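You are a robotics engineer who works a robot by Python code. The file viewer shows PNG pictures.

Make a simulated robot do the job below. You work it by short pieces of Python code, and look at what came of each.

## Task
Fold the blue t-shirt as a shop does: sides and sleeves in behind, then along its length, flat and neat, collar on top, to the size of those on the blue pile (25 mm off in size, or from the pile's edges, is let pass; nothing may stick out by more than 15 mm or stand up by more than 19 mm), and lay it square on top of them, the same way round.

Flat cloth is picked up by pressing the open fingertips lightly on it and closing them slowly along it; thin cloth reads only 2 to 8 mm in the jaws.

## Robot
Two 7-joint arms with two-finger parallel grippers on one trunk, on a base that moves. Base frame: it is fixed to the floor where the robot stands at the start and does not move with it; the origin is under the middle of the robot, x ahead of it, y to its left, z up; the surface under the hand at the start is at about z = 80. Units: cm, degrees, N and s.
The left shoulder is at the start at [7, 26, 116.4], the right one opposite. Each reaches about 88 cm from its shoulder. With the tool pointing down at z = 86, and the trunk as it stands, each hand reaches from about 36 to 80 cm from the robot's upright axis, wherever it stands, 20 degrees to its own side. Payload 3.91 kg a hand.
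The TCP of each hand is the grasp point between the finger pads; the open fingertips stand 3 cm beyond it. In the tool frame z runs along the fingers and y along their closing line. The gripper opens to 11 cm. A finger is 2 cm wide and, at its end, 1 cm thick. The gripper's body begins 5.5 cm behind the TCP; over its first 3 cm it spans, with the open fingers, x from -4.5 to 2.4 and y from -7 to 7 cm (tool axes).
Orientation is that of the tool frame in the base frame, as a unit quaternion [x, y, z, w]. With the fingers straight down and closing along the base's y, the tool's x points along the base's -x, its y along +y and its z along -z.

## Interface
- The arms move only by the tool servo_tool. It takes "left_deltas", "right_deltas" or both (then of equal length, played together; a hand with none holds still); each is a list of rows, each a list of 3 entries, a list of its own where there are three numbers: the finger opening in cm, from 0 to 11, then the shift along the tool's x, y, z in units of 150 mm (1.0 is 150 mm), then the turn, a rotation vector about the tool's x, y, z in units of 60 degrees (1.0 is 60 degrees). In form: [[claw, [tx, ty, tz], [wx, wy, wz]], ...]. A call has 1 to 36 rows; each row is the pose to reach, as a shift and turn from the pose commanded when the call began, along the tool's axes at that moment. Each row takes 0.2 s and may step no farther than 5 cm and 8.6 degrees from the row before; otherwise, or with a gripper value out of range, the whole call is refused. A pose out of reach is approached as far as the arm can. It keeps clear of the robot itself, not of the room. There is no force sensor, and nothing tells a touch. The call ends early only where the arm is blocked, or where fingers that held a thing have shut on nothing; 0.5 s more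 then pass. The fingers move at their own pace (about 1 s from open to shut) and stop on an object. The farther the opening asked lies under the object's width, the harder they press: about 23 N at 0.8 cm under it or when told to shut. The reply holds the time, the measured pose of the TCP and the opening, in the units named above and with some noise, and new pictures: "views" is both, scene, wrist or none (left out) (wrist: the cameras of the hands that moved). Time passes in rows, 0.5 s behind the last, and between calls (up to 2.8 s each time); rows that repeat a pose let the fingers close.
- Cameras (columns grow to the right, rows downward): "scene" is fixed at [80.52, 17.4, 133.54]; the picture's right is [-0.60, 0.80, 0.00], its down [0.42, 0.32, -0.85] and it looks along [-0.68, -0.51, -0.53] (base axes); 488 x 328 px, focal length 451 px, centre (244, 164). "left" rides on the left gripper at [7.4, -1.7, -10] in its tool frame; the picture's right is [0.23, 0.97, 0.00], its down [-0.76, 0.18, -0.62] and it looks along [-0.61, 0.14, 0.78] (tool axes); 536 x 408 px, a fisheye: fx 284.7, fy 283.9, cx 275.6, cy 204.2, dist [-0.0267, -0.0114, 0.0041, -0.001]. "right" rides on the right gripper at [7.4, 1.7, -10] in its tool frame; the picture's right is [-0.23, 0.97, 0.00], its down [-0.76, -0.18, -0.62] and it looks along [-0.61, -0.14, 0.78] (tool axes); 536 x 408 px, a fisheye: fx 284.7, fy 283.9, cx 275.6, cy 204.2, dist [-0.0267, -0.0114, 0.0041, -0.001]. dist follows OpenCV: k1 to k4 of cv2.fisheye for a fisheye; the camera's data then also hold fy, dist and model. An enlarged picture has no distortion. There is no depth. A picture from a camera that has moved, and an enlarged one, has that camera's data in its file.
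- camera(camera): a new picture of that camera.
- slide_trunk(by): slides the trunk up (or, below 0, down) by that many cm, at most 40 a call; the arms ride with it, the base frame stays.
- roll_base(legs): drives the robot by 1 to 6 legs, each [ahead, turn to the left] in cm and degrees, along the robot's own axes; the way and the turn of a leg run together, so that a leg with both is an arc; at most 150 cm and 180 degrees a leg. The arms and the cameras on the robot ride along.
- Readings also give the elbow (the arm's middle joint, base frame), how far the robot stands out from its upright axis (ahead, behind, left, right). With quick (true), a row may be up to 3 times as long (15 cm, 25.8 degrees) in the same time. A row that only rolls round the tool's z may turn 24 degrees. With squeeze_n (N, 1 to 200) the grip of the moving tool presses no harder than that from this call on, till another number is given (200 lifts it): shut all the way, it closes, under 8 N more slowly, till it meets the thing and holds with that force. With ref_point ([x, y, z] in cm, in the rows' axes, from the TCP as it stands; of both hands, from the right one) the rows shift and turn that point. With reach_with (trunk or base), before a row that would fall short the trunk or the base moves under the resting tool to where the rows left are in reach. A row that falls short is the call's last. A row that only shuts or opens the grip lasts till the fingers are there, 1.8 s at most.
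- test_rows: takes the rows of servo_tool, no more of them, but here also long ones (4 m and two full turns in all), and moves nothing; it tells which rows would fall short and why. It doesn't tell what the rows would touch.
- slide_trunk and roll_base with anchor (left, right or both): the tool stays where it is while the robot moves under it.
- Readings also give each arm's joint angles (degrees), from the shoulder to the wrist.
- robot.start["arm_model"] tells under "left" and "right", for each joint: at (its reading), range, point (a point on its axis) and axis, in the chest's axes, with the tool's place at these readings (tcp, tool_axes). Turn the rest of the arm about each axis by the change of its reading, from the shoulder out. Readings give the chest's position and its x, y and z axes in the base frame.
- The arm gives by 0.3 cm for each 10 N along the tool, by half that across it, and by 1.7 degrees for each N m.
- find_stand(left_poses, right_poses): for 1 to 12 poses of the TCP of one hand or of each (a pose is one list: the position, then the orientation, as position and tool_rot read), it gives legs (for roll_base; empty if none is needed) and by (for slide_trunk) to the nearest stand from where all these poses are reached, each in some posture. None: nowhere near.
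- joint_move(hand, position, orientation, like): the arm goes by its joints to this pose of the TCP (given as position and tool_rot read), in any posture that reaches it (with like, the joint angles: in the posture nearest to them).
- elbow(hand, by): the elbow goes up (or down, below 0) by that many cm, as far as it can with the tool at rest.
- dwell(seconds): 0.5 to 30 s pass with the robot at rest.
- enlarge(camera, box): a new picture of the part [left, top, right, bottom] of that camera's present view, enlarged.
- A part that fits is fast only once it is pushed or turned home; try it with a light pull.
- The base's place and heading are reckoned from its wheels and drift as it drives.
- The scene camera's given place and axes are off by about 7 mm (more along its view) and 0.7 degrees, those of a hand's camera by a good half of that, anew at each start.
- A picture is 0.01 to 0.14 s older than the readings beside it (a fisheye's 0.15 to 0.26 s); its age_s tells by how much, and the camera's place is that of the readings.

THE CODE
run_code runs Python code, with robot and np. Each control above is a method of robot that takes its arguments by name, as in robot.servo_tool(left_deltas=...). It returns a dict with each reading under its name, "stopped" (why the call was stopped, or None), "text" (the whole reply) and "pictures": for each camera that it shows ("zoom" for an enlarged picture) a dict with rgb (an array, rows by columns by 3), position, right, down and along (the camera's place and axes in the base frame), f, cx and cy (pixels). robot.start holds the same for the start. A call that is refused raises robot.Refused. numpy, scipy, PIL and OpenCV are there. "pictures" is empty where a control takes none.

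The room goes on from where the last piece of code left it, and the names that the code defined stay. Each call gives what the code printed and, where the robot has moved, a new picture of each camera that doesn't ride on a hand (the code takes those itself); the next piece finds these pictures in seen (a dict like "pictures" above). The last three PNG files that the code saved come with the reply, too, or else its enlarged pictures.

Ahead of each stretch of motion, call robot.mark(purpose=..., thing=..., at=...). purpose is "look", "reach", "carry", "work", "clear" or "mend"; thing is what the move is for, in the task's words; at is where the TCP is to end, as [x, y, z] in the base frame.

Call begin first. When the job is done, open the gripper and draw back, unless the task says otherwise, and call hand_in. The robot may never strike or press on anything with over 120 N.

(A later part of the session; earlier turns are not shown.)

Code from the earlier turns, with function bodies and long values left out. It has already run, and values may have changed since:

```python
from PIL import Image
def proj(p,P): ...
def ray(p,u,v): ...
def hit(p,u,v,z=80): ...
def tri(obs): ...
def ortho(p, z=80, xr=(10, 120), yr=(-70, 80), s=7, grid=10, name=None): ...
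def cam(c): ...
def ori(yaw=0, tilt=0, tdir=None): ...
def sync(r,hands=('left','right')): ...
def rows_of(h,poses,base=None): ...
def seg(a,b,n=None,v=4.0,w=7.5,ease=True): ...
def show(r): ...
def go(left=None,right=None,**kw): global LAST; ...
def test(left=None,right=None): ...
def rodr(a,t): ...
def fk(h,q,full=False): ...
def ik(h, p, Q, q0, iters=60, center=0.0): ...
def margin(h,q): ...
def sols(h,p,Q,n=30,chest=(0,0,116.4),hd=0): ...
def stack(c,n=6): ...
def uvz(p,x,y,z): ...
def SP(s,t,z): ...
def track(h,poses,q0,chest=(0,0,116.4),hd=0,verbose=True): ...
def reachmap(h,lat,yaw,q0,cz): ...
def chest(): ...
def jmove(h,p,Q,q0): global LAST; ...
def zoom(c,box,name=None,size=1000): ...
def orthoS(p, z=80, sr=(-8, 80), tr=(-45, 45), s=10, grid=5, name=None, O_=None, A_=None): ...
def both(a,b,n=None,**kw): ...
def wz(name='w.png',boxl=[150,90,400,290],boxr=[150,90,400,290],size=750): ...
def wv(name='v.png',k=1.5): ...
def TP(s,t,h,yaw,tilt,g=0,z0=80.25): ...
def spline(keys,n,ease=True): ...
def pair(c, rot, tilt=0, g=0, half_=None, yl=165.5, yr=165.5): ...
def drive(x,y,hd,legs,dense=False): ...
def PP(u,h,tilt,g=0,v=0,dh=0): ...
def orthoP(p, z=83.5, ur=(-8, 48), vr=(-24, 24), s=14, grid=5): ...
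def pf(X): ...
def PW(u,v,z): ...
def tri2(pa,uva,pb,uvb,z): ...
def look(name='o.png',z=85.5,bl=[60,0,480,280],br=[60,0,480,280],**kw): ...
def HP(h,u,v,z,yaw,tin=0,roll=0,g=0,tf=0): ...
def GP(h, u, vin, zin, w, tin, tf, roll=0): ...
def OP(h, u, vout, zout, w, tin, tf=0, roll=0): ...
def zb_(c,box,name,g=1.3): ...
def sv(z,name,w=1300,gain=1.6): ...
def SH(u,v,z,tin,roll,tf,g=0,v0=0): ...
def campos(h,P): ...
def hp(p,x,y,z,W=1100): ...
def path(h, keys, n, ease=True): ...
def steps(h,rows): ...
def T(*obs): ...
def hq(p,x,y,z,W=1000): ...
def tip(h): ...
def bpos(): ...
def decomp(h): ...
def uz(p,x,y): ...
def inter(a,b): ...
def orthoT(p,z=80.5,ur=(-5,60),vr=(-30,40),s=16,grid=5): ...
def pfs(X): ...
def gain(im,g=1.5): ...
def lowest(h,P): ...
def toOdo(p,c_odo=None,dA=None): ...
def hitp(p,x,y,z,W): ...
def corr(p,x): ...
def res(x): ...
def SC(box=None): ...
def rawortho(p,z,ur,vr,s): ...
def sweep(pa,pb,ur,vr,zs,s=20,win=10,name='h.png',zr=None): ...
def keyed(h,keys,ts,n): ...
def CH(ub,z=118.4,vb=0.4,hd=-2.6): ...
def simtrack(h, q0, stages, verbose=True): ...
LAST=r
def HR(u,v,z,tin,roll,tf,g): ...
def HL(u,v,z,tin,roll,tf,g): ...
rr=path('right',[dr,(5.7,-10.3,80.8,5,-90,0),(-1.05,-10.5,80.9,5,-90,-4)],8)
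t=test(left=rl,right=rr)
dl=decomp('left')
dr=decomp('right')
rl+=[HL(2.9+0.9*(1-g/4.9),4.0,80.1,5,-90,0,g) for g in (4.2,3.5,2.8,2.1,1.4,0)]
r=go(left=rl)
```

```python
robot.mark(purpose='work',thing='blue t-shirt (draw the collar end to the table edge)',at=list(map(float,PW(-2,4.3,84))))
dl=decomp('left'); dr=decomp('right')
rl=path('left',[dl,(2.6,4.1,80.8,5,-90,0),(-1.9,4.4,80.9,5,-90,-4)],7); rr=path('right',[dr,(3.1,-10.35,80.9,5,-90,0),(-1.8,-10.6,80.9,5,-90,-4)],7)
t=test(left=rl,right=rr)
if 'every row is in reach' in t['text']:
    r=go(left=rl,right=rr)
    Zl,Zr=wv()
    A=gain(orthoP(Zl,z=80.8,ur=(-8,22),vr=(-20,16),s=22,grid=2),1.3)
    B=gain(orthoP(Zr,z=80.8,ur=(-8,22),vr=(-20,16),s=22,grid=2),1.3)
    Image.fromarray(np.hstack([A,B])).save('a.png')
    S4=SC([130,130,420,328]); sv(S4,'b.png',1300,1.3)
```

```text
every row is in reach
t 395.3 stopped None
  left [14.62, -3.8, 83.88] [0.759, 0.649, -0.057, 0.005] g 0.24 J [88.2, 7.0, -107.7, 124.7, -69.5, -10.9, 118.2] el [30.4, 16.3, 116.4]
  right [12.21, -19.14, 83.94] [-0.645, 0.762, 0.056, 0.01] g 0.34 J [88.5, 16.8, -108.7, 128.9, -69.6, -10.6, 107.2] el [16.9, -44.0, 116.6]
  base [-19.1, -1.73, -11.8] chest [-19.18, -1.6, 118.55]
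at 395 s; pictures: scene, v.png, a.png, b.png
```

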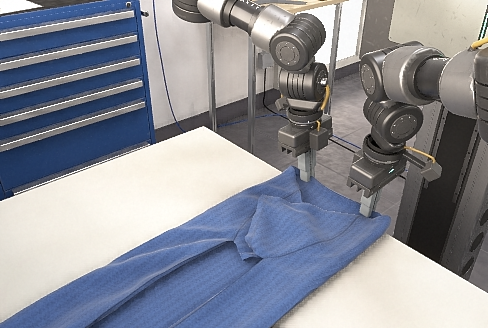

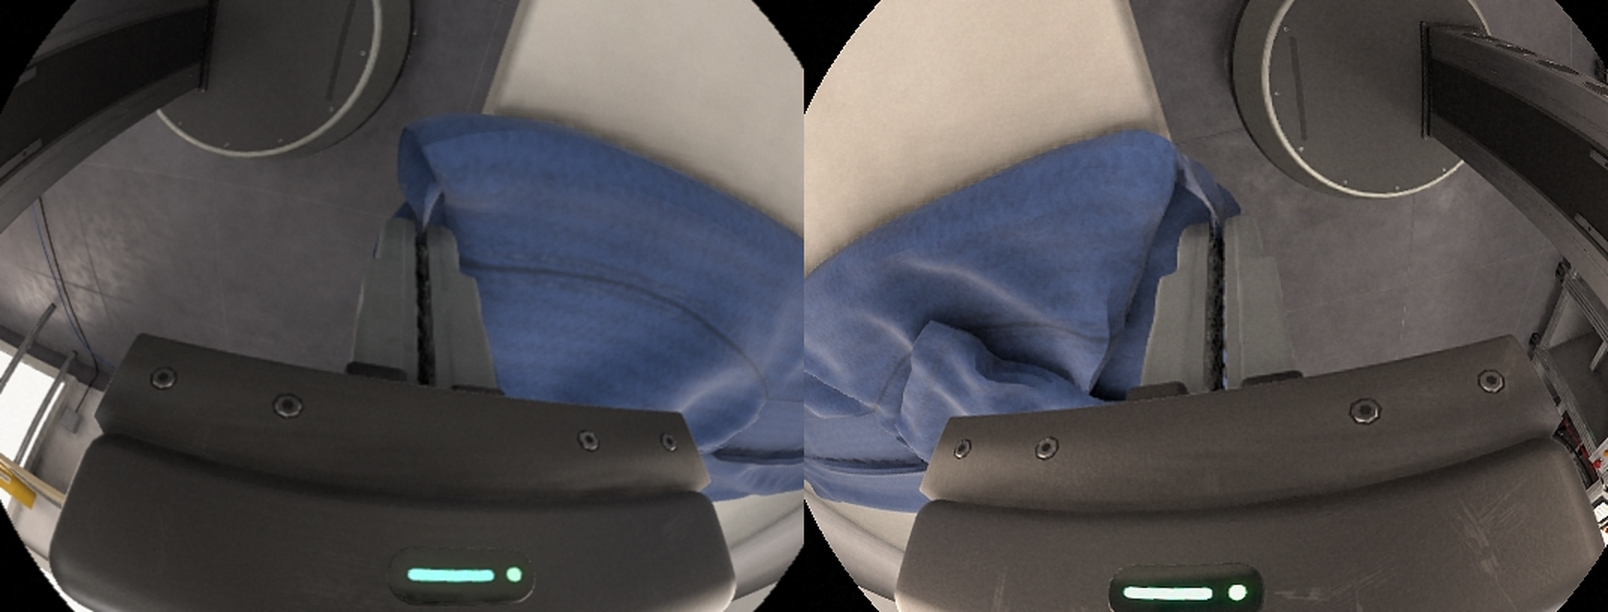

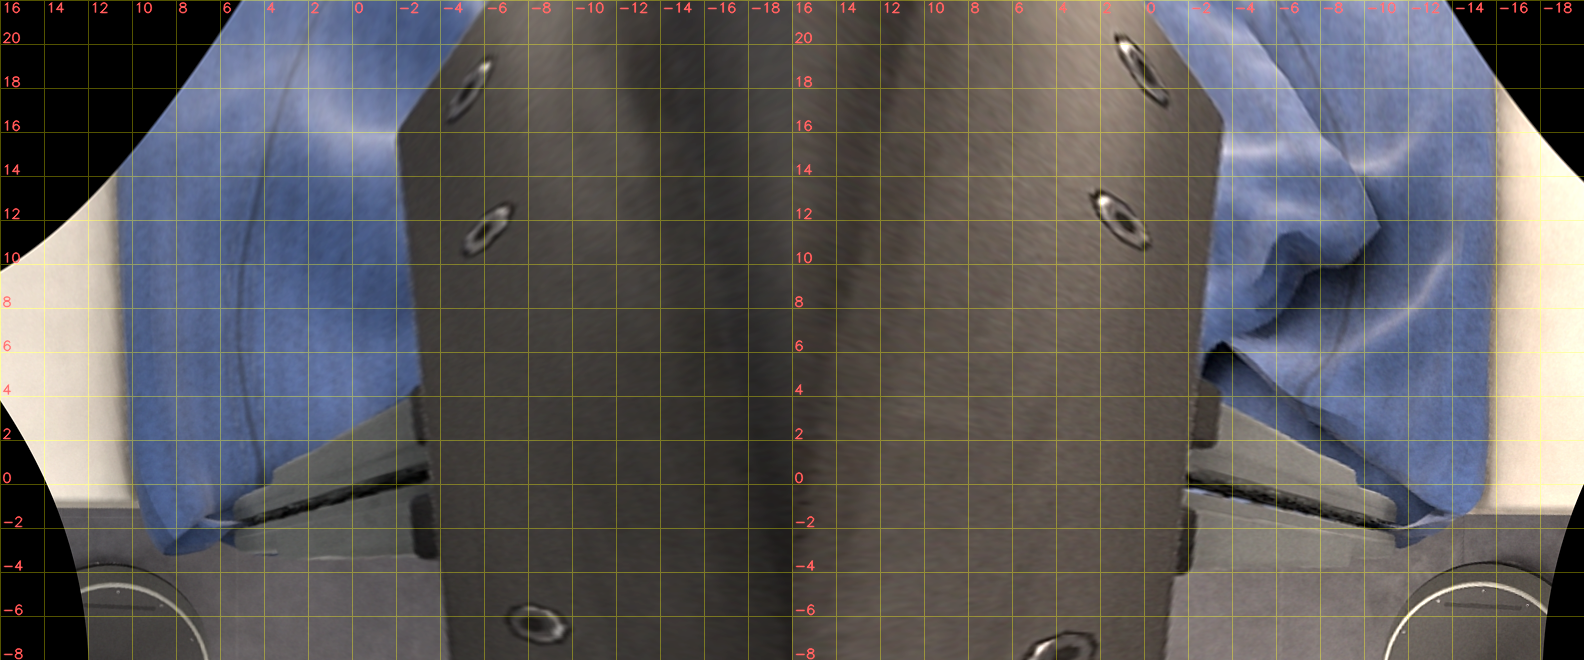

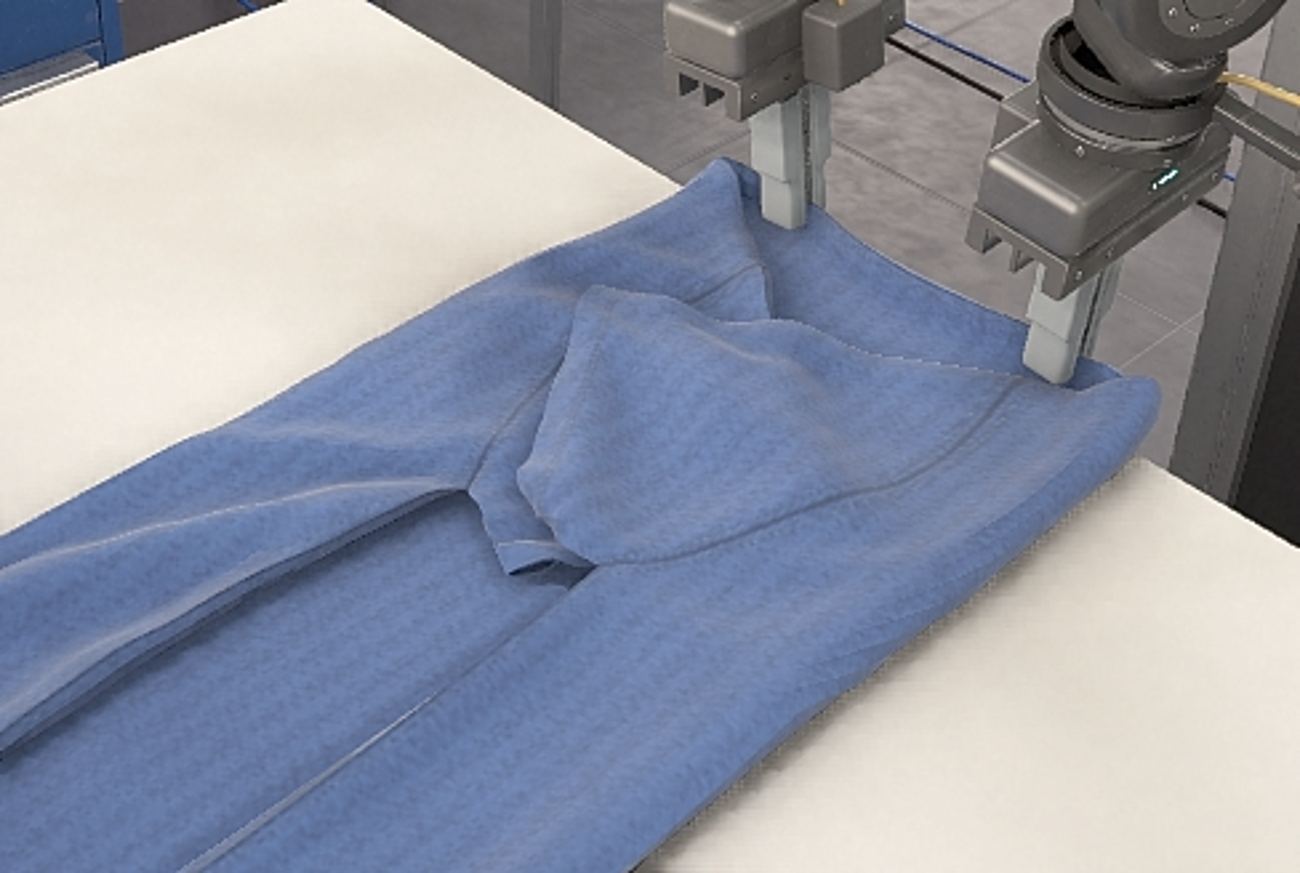

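```python
dl=decomp('left'); dr=decomp('right')
rl=path('left',[dl+(0,),(-3.0,4.5,80.8,5,-90,-4,0)],2,ease=False); rr=path('right',[dr+(0,),(-3.8,-10.8,80.8,5,-90,-4,0)],2,ease=False)
for g,dz in ((1.6,0),(3.2,0.2),(4.5,0.8)):
    rl.append(HL(-3.0-g/2,4.5,80.8+dz,5,-90,-4,g)); rr.append(HR(-3.8-g/2,-10.8,80.8+dz,5,-90,-4,g))
rl+=path('left',[(-5.25,4.5,81.6,5,-90,-4,4.5),(-5.3,4.8,85,5,-90,-3,4.6),(1,7,92,8,-90,0,4.6),(12,8,94,8,-90,0,4.6)],10)
rr+=path('right',[(-6.05,-10.8,81.6,5,-90,-4,4.5),(-6.1,-11,85,5,-90,-3,4.6),(0.5,-12,92,8,-90,0,4.6),(12,-11,94,8,-90,0,4.6)],10)
print(steps('left',rl),steps('right',rr))
t=test(left=rl,right=rr)
if 'every row is in reach' in t['text']:
    r=go(left=rl[:2],right=rr[:2])
    robot.mark(purpose='clear',thing='blue t-shirt (collar tips)',at=list(map(float,rl[-1][0])))
    r=go(left=rl[2:],right=rr[2:])
    Zl,Zr=wv()
    A=gain(orthoP(Zl,z=80.8,ur=(-10,40),vr=(-20,16),s=20,grid=2),1.3)
    B=gain(orthoP(Zr,z=80.8,ur=(-10,40),vr=(-20,16),s=20,grid=2),1.3)
    Image.fromarray(np.hstack([A,B])).save('a.png')
    S4=SC([130,130,420,328]); sv(S4,'b.png',1300,1.3)
```

```text
(np.float64(3.04), np.float64(1.61)) (np.float64(3.1), np.float64(1.63))
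every row is in reach
t 396.1 stopped None
  left [13.52, -3.54, 83.75] [0.759, 0.649, -0.057, 0.005] g 0.24 J [87.7, 6.3, -107.9, 126.5, -69.9, -12.0, 120.6] el [30.3, 15.8, 116.1]
  right [10.21, -19.02, 83.79] [-0.644, 0.763, 0.055, 0.01] g 0.34 J [87.8, 16.0, -109.2, 132.7, -70.2, -13.0, 111.5] el [17.1, -43.6, 116.1]
  base [-19.11, -1.73, -11.8] chest [-19.2, -1.61, 118.55]
t 399.5 stopped None
  left [28.8, -2.33, 96.97] [0.76, 0.646, -0.054, 0.043] g 4.57 J [106.5, 19.2, -104.2, 112.1, -68.1, 10.6, 96.6] el [29.6, 24.5, 128.2]
  right [25.52, -21.88, 97.01] [-0.645, 0.761, 0.046, 0.054] g 4.61 J [107.3, 21.0, -106.0, 111.1, -67.0, 12.0, 88.6] el [14.3, -46.2, 128.5]
  base [-19.11, -1.73, -11.8] chest [-19.2, -1.63, 118.48]
at 400 s; pictures: scene, v.png, a.png, b.png
```

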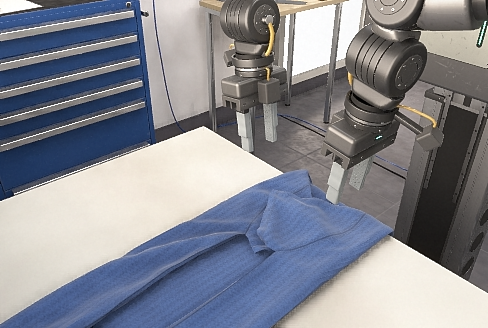

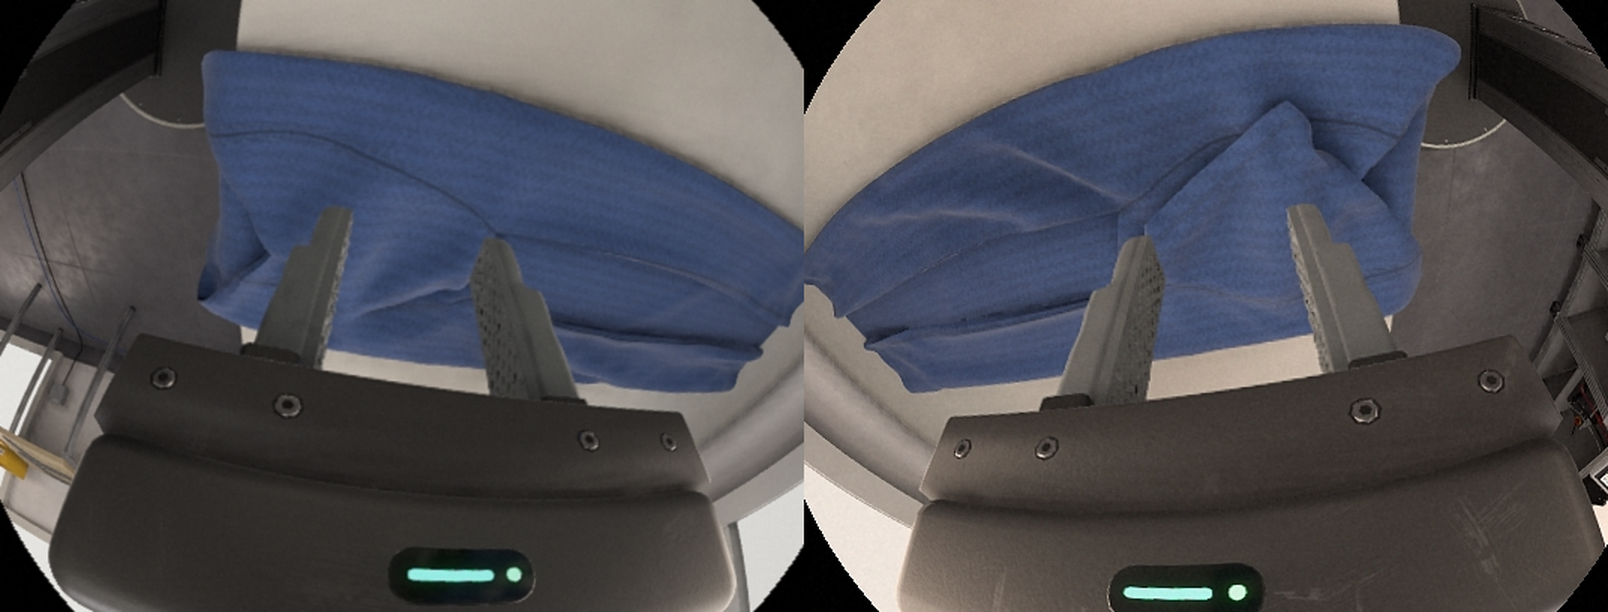

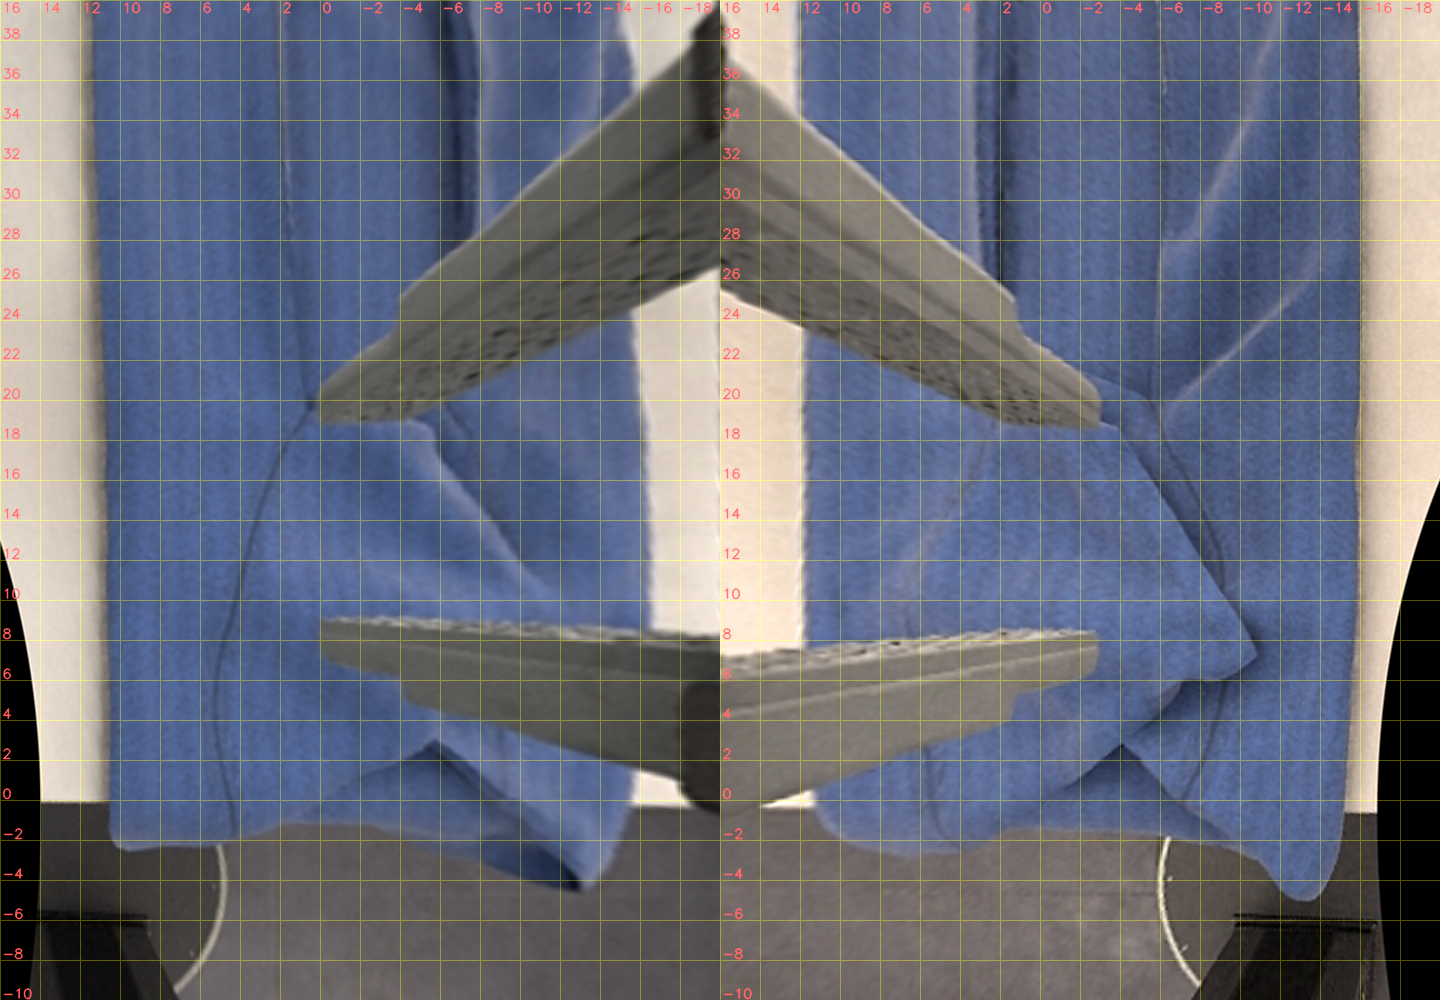

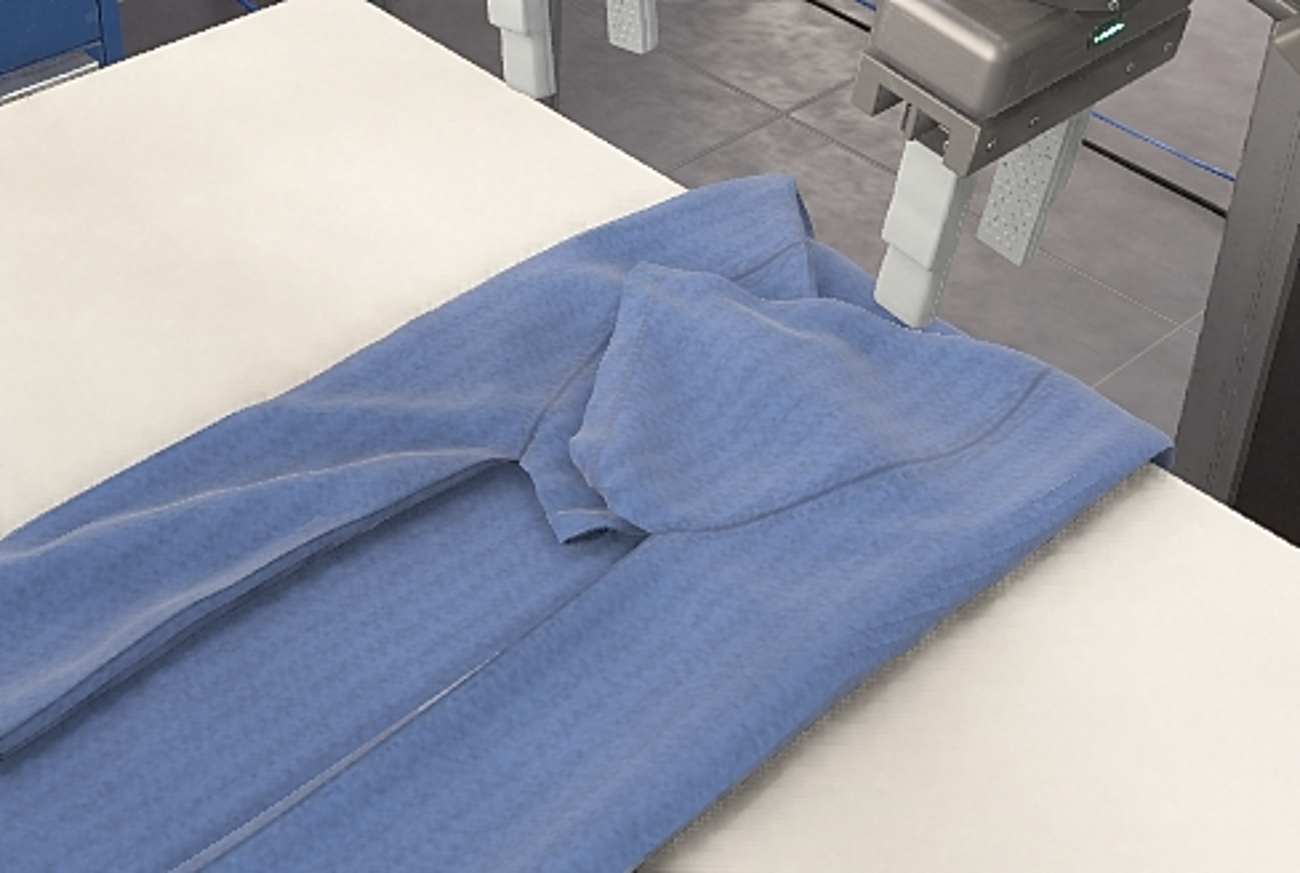

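```python
Zl_b,Zr_b=Zl,Zr
robot.mark(purpose='reach',thing='blue t-shirt (hem corners)',at=list(map(float,PW(57,8.5,83.3))))
r=robot.roll_base(legs=[[24,0]]); LAST=r; sync(r); show(r)
dl=decomp('left'); dr=decomp('right'); print(dl,dr,bpos())
rl=path('left',[dl+(4.6,),(50,8.3,92,7,-90,2,4.6),(56.5,8.5,87.5,6,-90,2,4.6)],10)
rr=path('right',[dr+(4.6,),(51,-11,92,7,-90,2,4.6),(57.5,-10.5,87.5,6,-90,2,4.6)],10)
print(steps('left',rl),steps('right',rr))
t=test(left=rl,right=rr)
if 'every row is in reach' in t['text']:
    r=go(left=rl,right=rr)
    Zl,Zr=wv()
    A=gain(orthoP(Zl,z=80.6,ur=(40,68),vr=(-20,16),s=22,grid=2),1.4)
    B=gain(orthoP(Zr,z=80.6,ur=(40,68),vr=(-20,16),s=22,grid=2),1.4)
    Image.fromarray(np.hstack([A,B])).save('a.png')
```

```text
t 401.4 stopped None
  left [52.44, -7.24, 97.05] [0.759, 0.647, -0.053, 0.044] g 4.57 J [106.5, 19.2, -104.2, 112.2, -68.0, 10.6, 96.6] el [53.4, 19.6, 128.2]
  right [49.22, -26.83, 97.07] [-0.645, 0.761, 0.044, 0.054] g 4.61 J [107.3, 21.0, -106.0, 111.1, -67.0, 11.9, 88.5] el [38.2, -51.2, 128.5]
  base [4.81, -6.5, -11.9] chest [4.43, -6.55, 118.49]
(np.float64(36.2), np.float64(7.0), np.float64(94.1), np.float64(7.9), np.float64(-90.19), np.float64(-0.08)) (np.float64(36.2), np.float64(-12.0), np.float64(94.1), np.float64(7.99), np.float64(-89.85), np.float64(0.17)) [-11.    0.4  -2.6]
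(np.float64(2.42), np.float64(0.47)) (np.float64(2.53), np.float64(0.41))
every row is in reach
t 403.9 stopped None
  left [72.79, -9.15, 90.39] [0.762, 0.645, -0.029, 0.049] g 4.57 J [97.9, 2.7, -121.2, 51.3, -63.0, 27.0, 56.3] el [53.6, 8.9, 122.1]
  right [70.61, -28.68, 90.36] [-0.648, 0.759, 0.024, 0.051] g 4.61 J [95.8, -8.4, -132.5, 33.7, -60.4, 41.6, 49.7] el [44.1, -33.5, 120.2]
  base [4.82, -6.51, -11.9] chest [4.64, -6.59, 118.5]
at 404 s; pictures: scene, v.png, a.png
```

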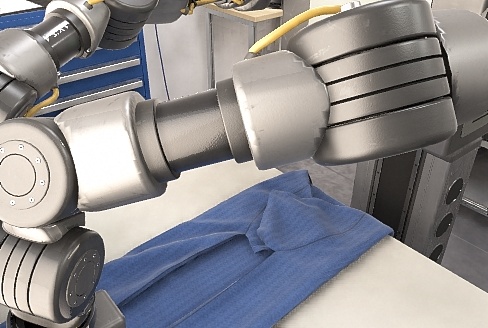

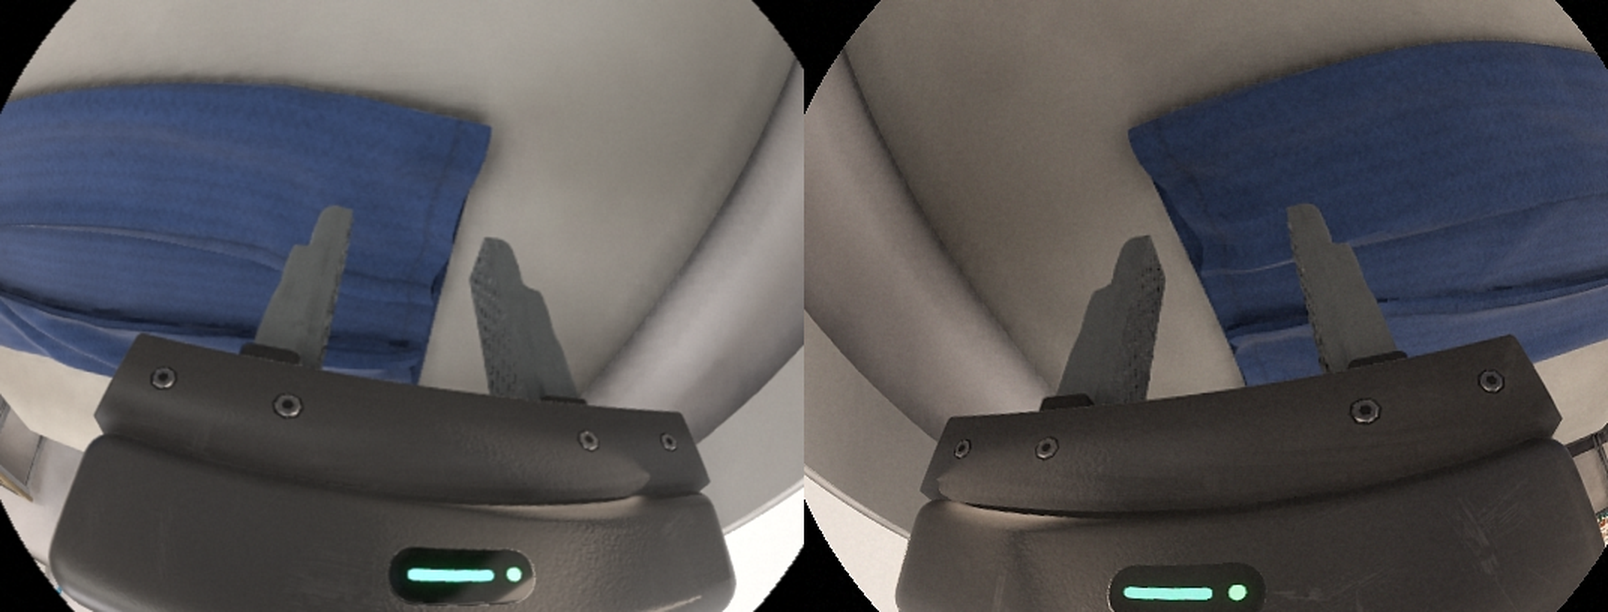

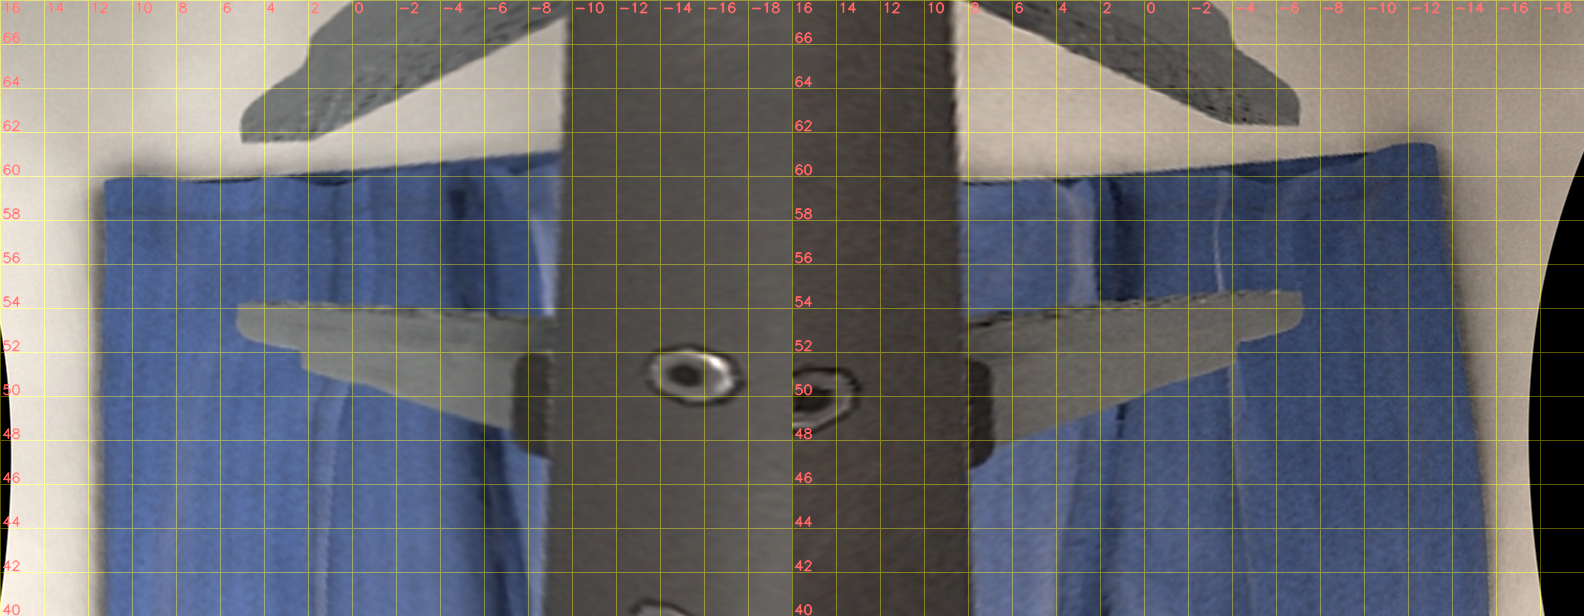

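```python
dl=decomp('left'); dr=decomp('right')
def hemrows(tfl,tfr,tl,tr,zl=80.22,zr=80.22):
    rl=path('left',[dl+(4.6,),(57.6,8.0,82.2,tl,-90,tfl,5),(57.6,8.0,zl,tl,-90,tfl,5)],6)
    rr=path('right',[dr+(4.6,),(58.8,-10.2,82.2,tr,-90,tfr,5),(58.8,-10.2,zr,tr,-90,tfr,5)],6)
    for g in (4.3,3.6,2.9,2.2,1.5,0.8):
        rl.append(HL(55.1+g/2,8.0,zl,tl,-90,tfl,g if g>1 else 0)); rr.append(HR(56.3+g/2,-10.2,zr,tr,-90,tfr,g if g>1 else 0))
    return rl,rr
rl,rr=hemrows(-2,-2,5,7,80.22,80.25)
t=test(left=rl,right=rr)
q=track('right',[(p[0],p[1]) for p in rr[::3]],LAST['right_joint angles'],*chest())
```

```text
right hand would fall short: row 3, 4, 5, 6, 7, 8, 9, 10, 11 (row 3: joint 3 at its end (1 is at the shoulder); short by 1.6 cm and 1.0 degrees; another posture of the arm reaches the last pose; with reach_with the robot looks for a place from which the rows are in reach)
    [ 71. -29.  89.] [  95.  -10. -138.   31.  -56.   47.   53.] m 9 err 0.1 el [ 44. -17.   1.]
    [ 72. -29.  86.] [  93.  -10. -147.   34.  -40.   52.   66.] m 0 err 1.6 el [ 44. -18.  -1.]
    [ 72. -29.  83.] [  90.   -9. -147.   34.  -38.   50.   67.] m 0 err 1.6 el [ 44. -18.  -2.]
    [ 71. -28.  83.] [  86.  -13. -147.   22.  -48.   54.   56.] m 0 err 0.3 el [ 43. -16.  -5.]
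at 404 s; pictures: scene
```

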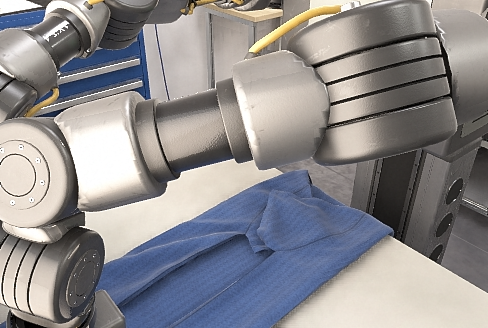

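```python
r=robot.roll_base(legs=[[4.5,0]],anchor='both'); LAST=r; sync(r); show(r)
dl=decomp('left'); dr=decomp('right'); print(dl,dr,bpos())
Zl,Zr=wv()
A=gain(orthoP(Zl,z=80.6,ur=(48,66),vr=(-20,16),s=22,grid=2),1.4)
B=gain(orthoP(Zr,z=80.6,ur=(48,66),vr=(-20,16),s=22,grid=2),1.4)
Image.fromarray(np.hstack([A,B])).save('a.png')
rl,rr=hemrows(-2,-2,5,5,80.22,80.22)
t=test(left=rl,right=rr)
```

```text
t 405.6 stopped None
  left [72.63, -9.19, 90.42] [0.762, 0.645, -0.029, 0.046] g 4.57 J [98.9, 9.7, -114.9, 69.5, -64.6, 17.2, 64.8] el [58.6, 12.4, 123.1]
  right [70.5, -28.61, 90.36] [-0.648, 0.76, 0.023, 0.051] g 4.61 J [98.2, 2.2, -117.7, 58.0, -64.0, 23.3, 57.3] el [47.7, -40.9, 122.5]
  base [8.8, -7.46, -12.1] chest [8.89, -7.5, 118.49]
(np.float64(56.5), np.float64(8.4), np.float64(87.4), np.float64(5.95), np.float64(-89.89), np.float64(1.86)) (np.float64(57.5), np.float64(-10.5), np.float64(87.4), np.float64(6.16), np.float64(-90.11), np.float64(1.77)) [-6.9  0.1 -2.8]
every row is in reach
at 406 s; pictures: scene, v.png, a.png
```

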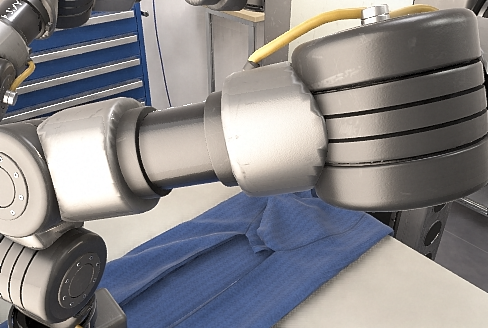

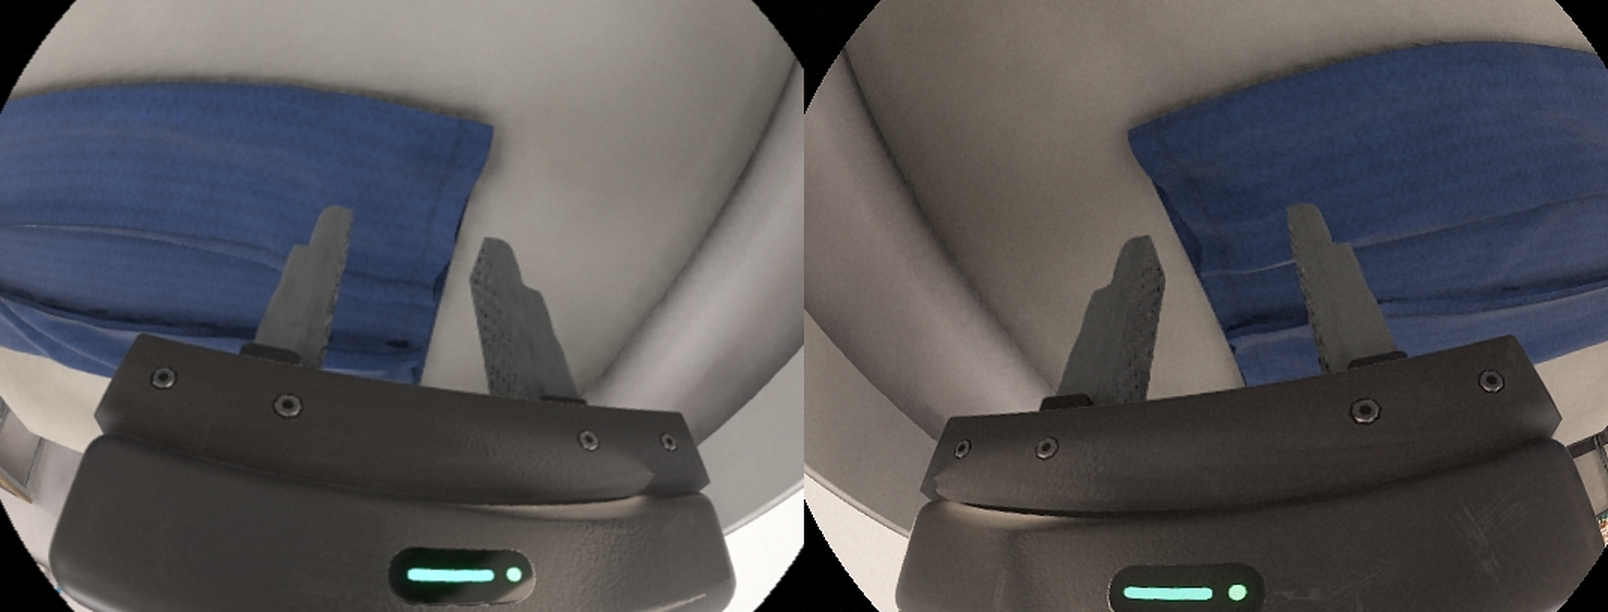

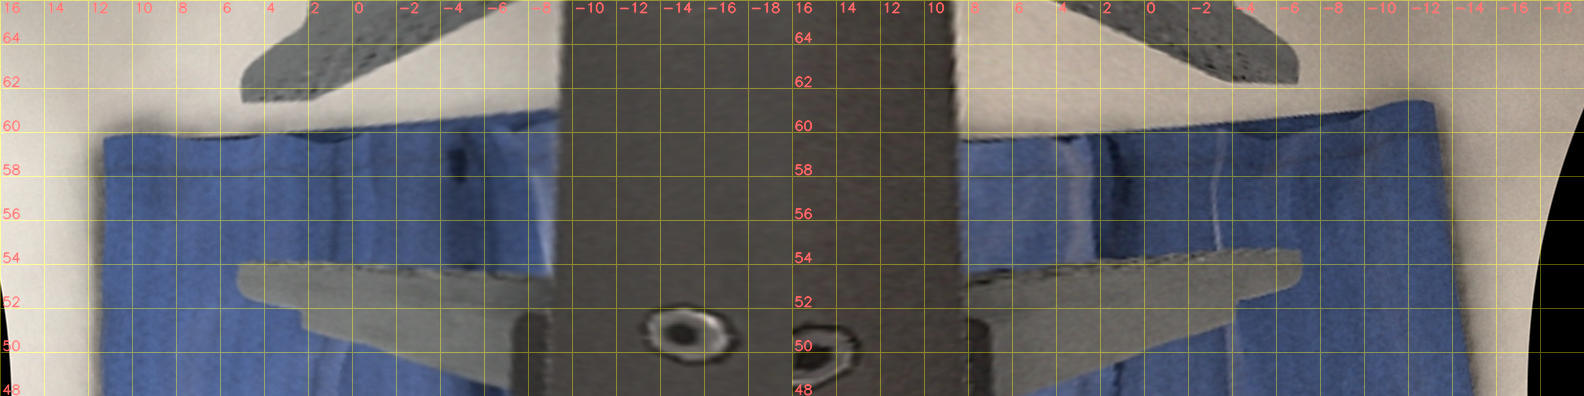

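```python
r=go(left=rl[:6],right=rr[:6])
print('lag',np.array(r['left_position'])-rl[5][0],np.array(r['right_position'])-rr[5][0])
wz('a.png',boxl=[170,60,400,290],boxr=[150,60,400,290])
robot.mark(purpose='work',thing='blue t-shirt (pinch the hem)',at=list(map(float,rl[-1][0])))
r=go(left=rl[6:],right=rr[6:])
wz(boxl=[170,60,400,290],boxr=[150,60,400,290])
```

```text
t 407.3 stopped None
  left [73.87, -9.89, 83.41] [0.761, 0.647, -0.043, 0.015] g 4.92 J [90.9, 2.2, -120.4, 51.7, -62.6, 23.4, 57.0] el [58.0, 7.6, 117.6]
  right [71.97, -28.53, 83.36] [-0.647, 0.761, 0.042, 0.021] g 4.9 J [88.9, -8.8, -130.3, 33.7, -61.2, 36.7, 49.4] el [48.3, -34.1, 115.8]
  base [8.8, -7.45, -12.1] chest [8.84, -7.5, 118.51]
lag [ 0.03 -0.03  0.2 ] [-0.03  0.    0.15]
t 408.8 stopped None
  left [71.83, -9.54, 83.48] [0.761, 0.648, -0.043, 0.015] g 0.79 J [91.4, 5.8, -117.1, 60.9, -63.2, 18.0, 61.2] el [58.5, 9.8, 118.0]
  right [69.97, -28.22, 83.44] [-0.646, 0.762, 0.04, 0.021] g 0.55 J [90.5, -2.9, -121.9, 46.9, -63.0, 26.0, 53.1] el [48.3, -37.7, 117.21]
  base [8.81, -7.46, -12.1] chest [8.85, -7.49, 118.49]
at 409 s; pictures: scene, a.png, w.png
```

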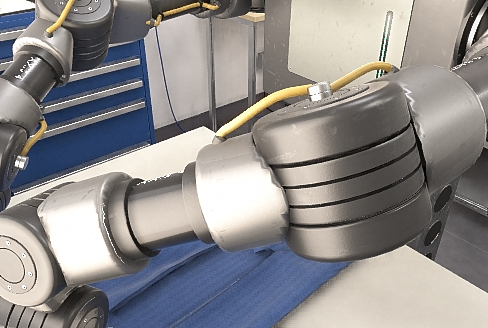

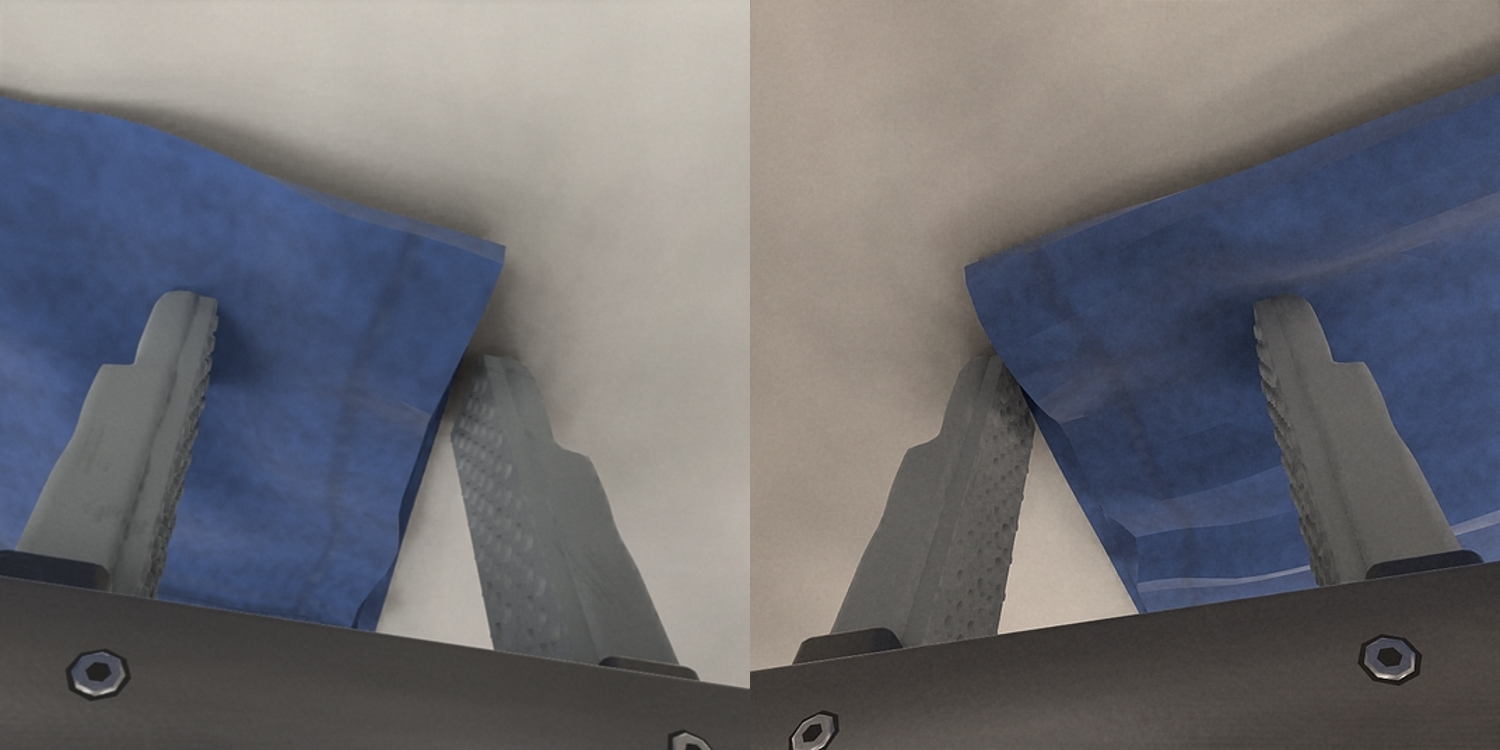

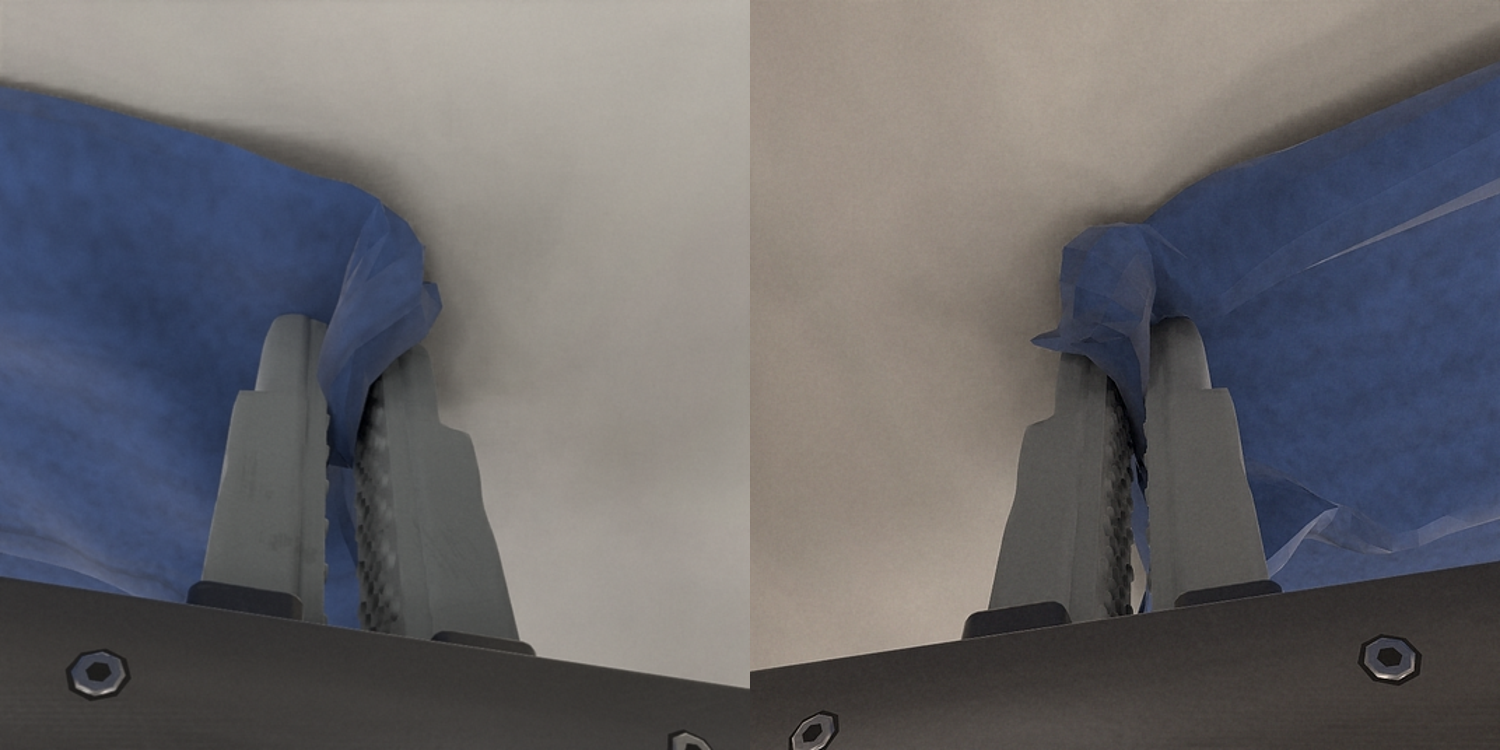

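```python
for ub,tfe,tn in ((-42,35,12),(-42,45,20),(-45,45,15)):
  print(ub,tfe,tn)
  for h,q0,v2 in (('left',LAST['left_joint angles'],6.5),('right',LAST['right_joint angles'],-11.7)):
    st=[('lift',[(55.5,v2,80.3,5,-90,0),(46.5,v2,96,8,-90,15)],(-7,118.5),(-7,118.5),5),
        ('lay',[(46.5+7+ub,v2,96,8,-90,15),(-2.5,v2,82.5,tn,-90,tfe)],(ub,118.5),(ub,118.5),8),
        ('off',[(-2.5,v2,82.5,tn,-90,tfe),(-8,v2,82.5,tn,-90,tfe)],(ub,118.5),(ub,118.5),3)]
    simtrack(h,q0,st)
robot.mark(purpose='work',thing='blue t-shirt (fold it along its length)',at=list(map(float,PW(-2.5,6.5,85))))
dl=decomp('left'); dr=decomp('right')
rl=path('left',[dl,(55.2,8.0,82.5,5,-90,0),(51.5,7.8,89,6,-90,7),(46,7.5,96,8,-90,15)],10)
rr=path('right',[dr,(56.4,-10.2,82.5,5,-90,0),(52.5,-10.5,89,6,-90,7),(46.6,-10.8,96,8,-90,15)],10)
t=test(left=rl,right=rr)
if 'every row is in reach' in t['text']:
    r=go(left=rl,right=rr)
    Zl,Zr=wv()
    S4=SC([0,100,340,328]); sv(S4,'b.png',1300,1.3)
```

```text
-42 35 12
  l lift [ 112.   18. -109.  113.  -65.   -2.   97.] minmargin 18 err 0.0 el [ 36.9  33.  131.1] wr [ 40.9   9.6 117. ]
  l lay [ 100.  -15. -139.  141.  -74.  -57.  158.] minmargin 3 err 1.3 el [  2.1  12.3 122.3] wr [-13.3  11.3 100.6]
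  l off [  97.  -15. -135.  144.  -75.  -55.  158.] minmargin 0 err 4.2 el [  2.1  12.2 120.9] wr [-15.3  11.2 100.9]
  r lift [ 110.   20. -108.  112.  -64.   -1.   88.] minmargin 18 err 0.0 el [ 33.5 -37.8 130.4] wr [ 40.9 -14.8 117. ]
  r lay [ 101.  -16. -147.  143.  -69.  -65.  154.] minmargin 0 err 0.3 el [  0.8 -15.8 122.6] wr [-14.5 -16.3 100.2]
  r off [ 100.  -16. -147.  143.  -59.  -64.  145.] minmargin 0 err 3.9 el [  0.8 -15.8 122.1] wr [-15.9 -15.6  99.4]
-42 45 20
  l lift [ 112.   18. -109.  113.  -65.   -2.   97.] minmargin 18 err 0.0 el [ 36.9  33.  131.1] wr [ 40.9   9.6 117. ]
  l lay [  98.  -19. -147.  141.  -76.  -71.  161.] minmargin 0 err 3.5 el [  1.5  10.7 120.7] wr [-13.4  13.3  99. ]
  l off [  95.  -19. -147.  143.  -71.  -76.  157.] minmargin 0 err 6.3 el [  1.6  10.7 118.8] wr [-15.6  14.   98.4]
  r lift [ 110.   20. -108.  112.  -64.   -1.   88.] minmargin 18 err 0.0 el [ 33.5 -37.8 130.4] wr [ 40.9 -14.8 117. ]
  r lay [ 46.  38. -83. 143. -47. -79.  41.] minmargin 1 err 0.1 el [-13.6 -48.3  96.8] wr [-17.1 -19.2  97.1]
  r off [-23.  11. -27. 144.   0. -69. -73.] minmargin 0 err 2.0 el [-47.7 -31.4  82.9] wr [-22.  -18.9  95.1]
-45 45 15
  l lift [ 112.   18. -109.  113.  -65.   -2.   97.] minmargin 18 err 0.0 el [ 36.9  33.  131.1] wr [ 40.9   9.6 117. ]
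  l lay [  97.  -17. -143.  137.  -82.  -63.  163.] minmargin 2 err 2.4 el [ -1.2  11.4 120.5] wr [-15.1  11.5  98.9]
  l off [  96.  -17. -143.  142.  -80.  -66.  163.] minmargin 2 err 5.1 el [ -1.1  11.4 119.8] wr [-17.1  13.   99.5]
  r lift [ 110.   20. -108.  112.  -64.   -1.   88.] minmargin 18 err 0.0 el [ 33.5 -37.8 130.4] wr [ 40.9 -14.8 117. ]
  r lay [  55.   38. -102.  138.    1.  -82.    6.] minmargin 2 err 0.3 el [-14.2 -48.3  99.7] wr [-17.5 -17.4  97.5]
  r off [  73.   25. -128.  143.  -14.  -94.   47.] minmargin 1 err 0.9 el [ -5.9 -41.3 106.4] wr [-22.6 -17.   96.9]
every row is in reach
t 412.2 stopped None
  left [61.5, -8.16, 98.82] [0.759, 0.635, 0.032, 0.142] g 0.7 J [108.7, 19.9, -104.7, 113.8, -69.1, -2.7, 95.4] el [57.3, 19.2, 129.6]
  right [58.97, -27.1, 98.91] [-0.645, 0.75, -0.053, 0.137] g 0.53 J [107.5, 19.2, -103.6, 109.4, -68.5, -1.5, 87.3] el [43.0, -51.0, 128.9]
  base [8.8, -7.45, -12.1] chest [8.96, -7.51, 118.54]
at 413 s; pictures: scene, v.png, b.png
```

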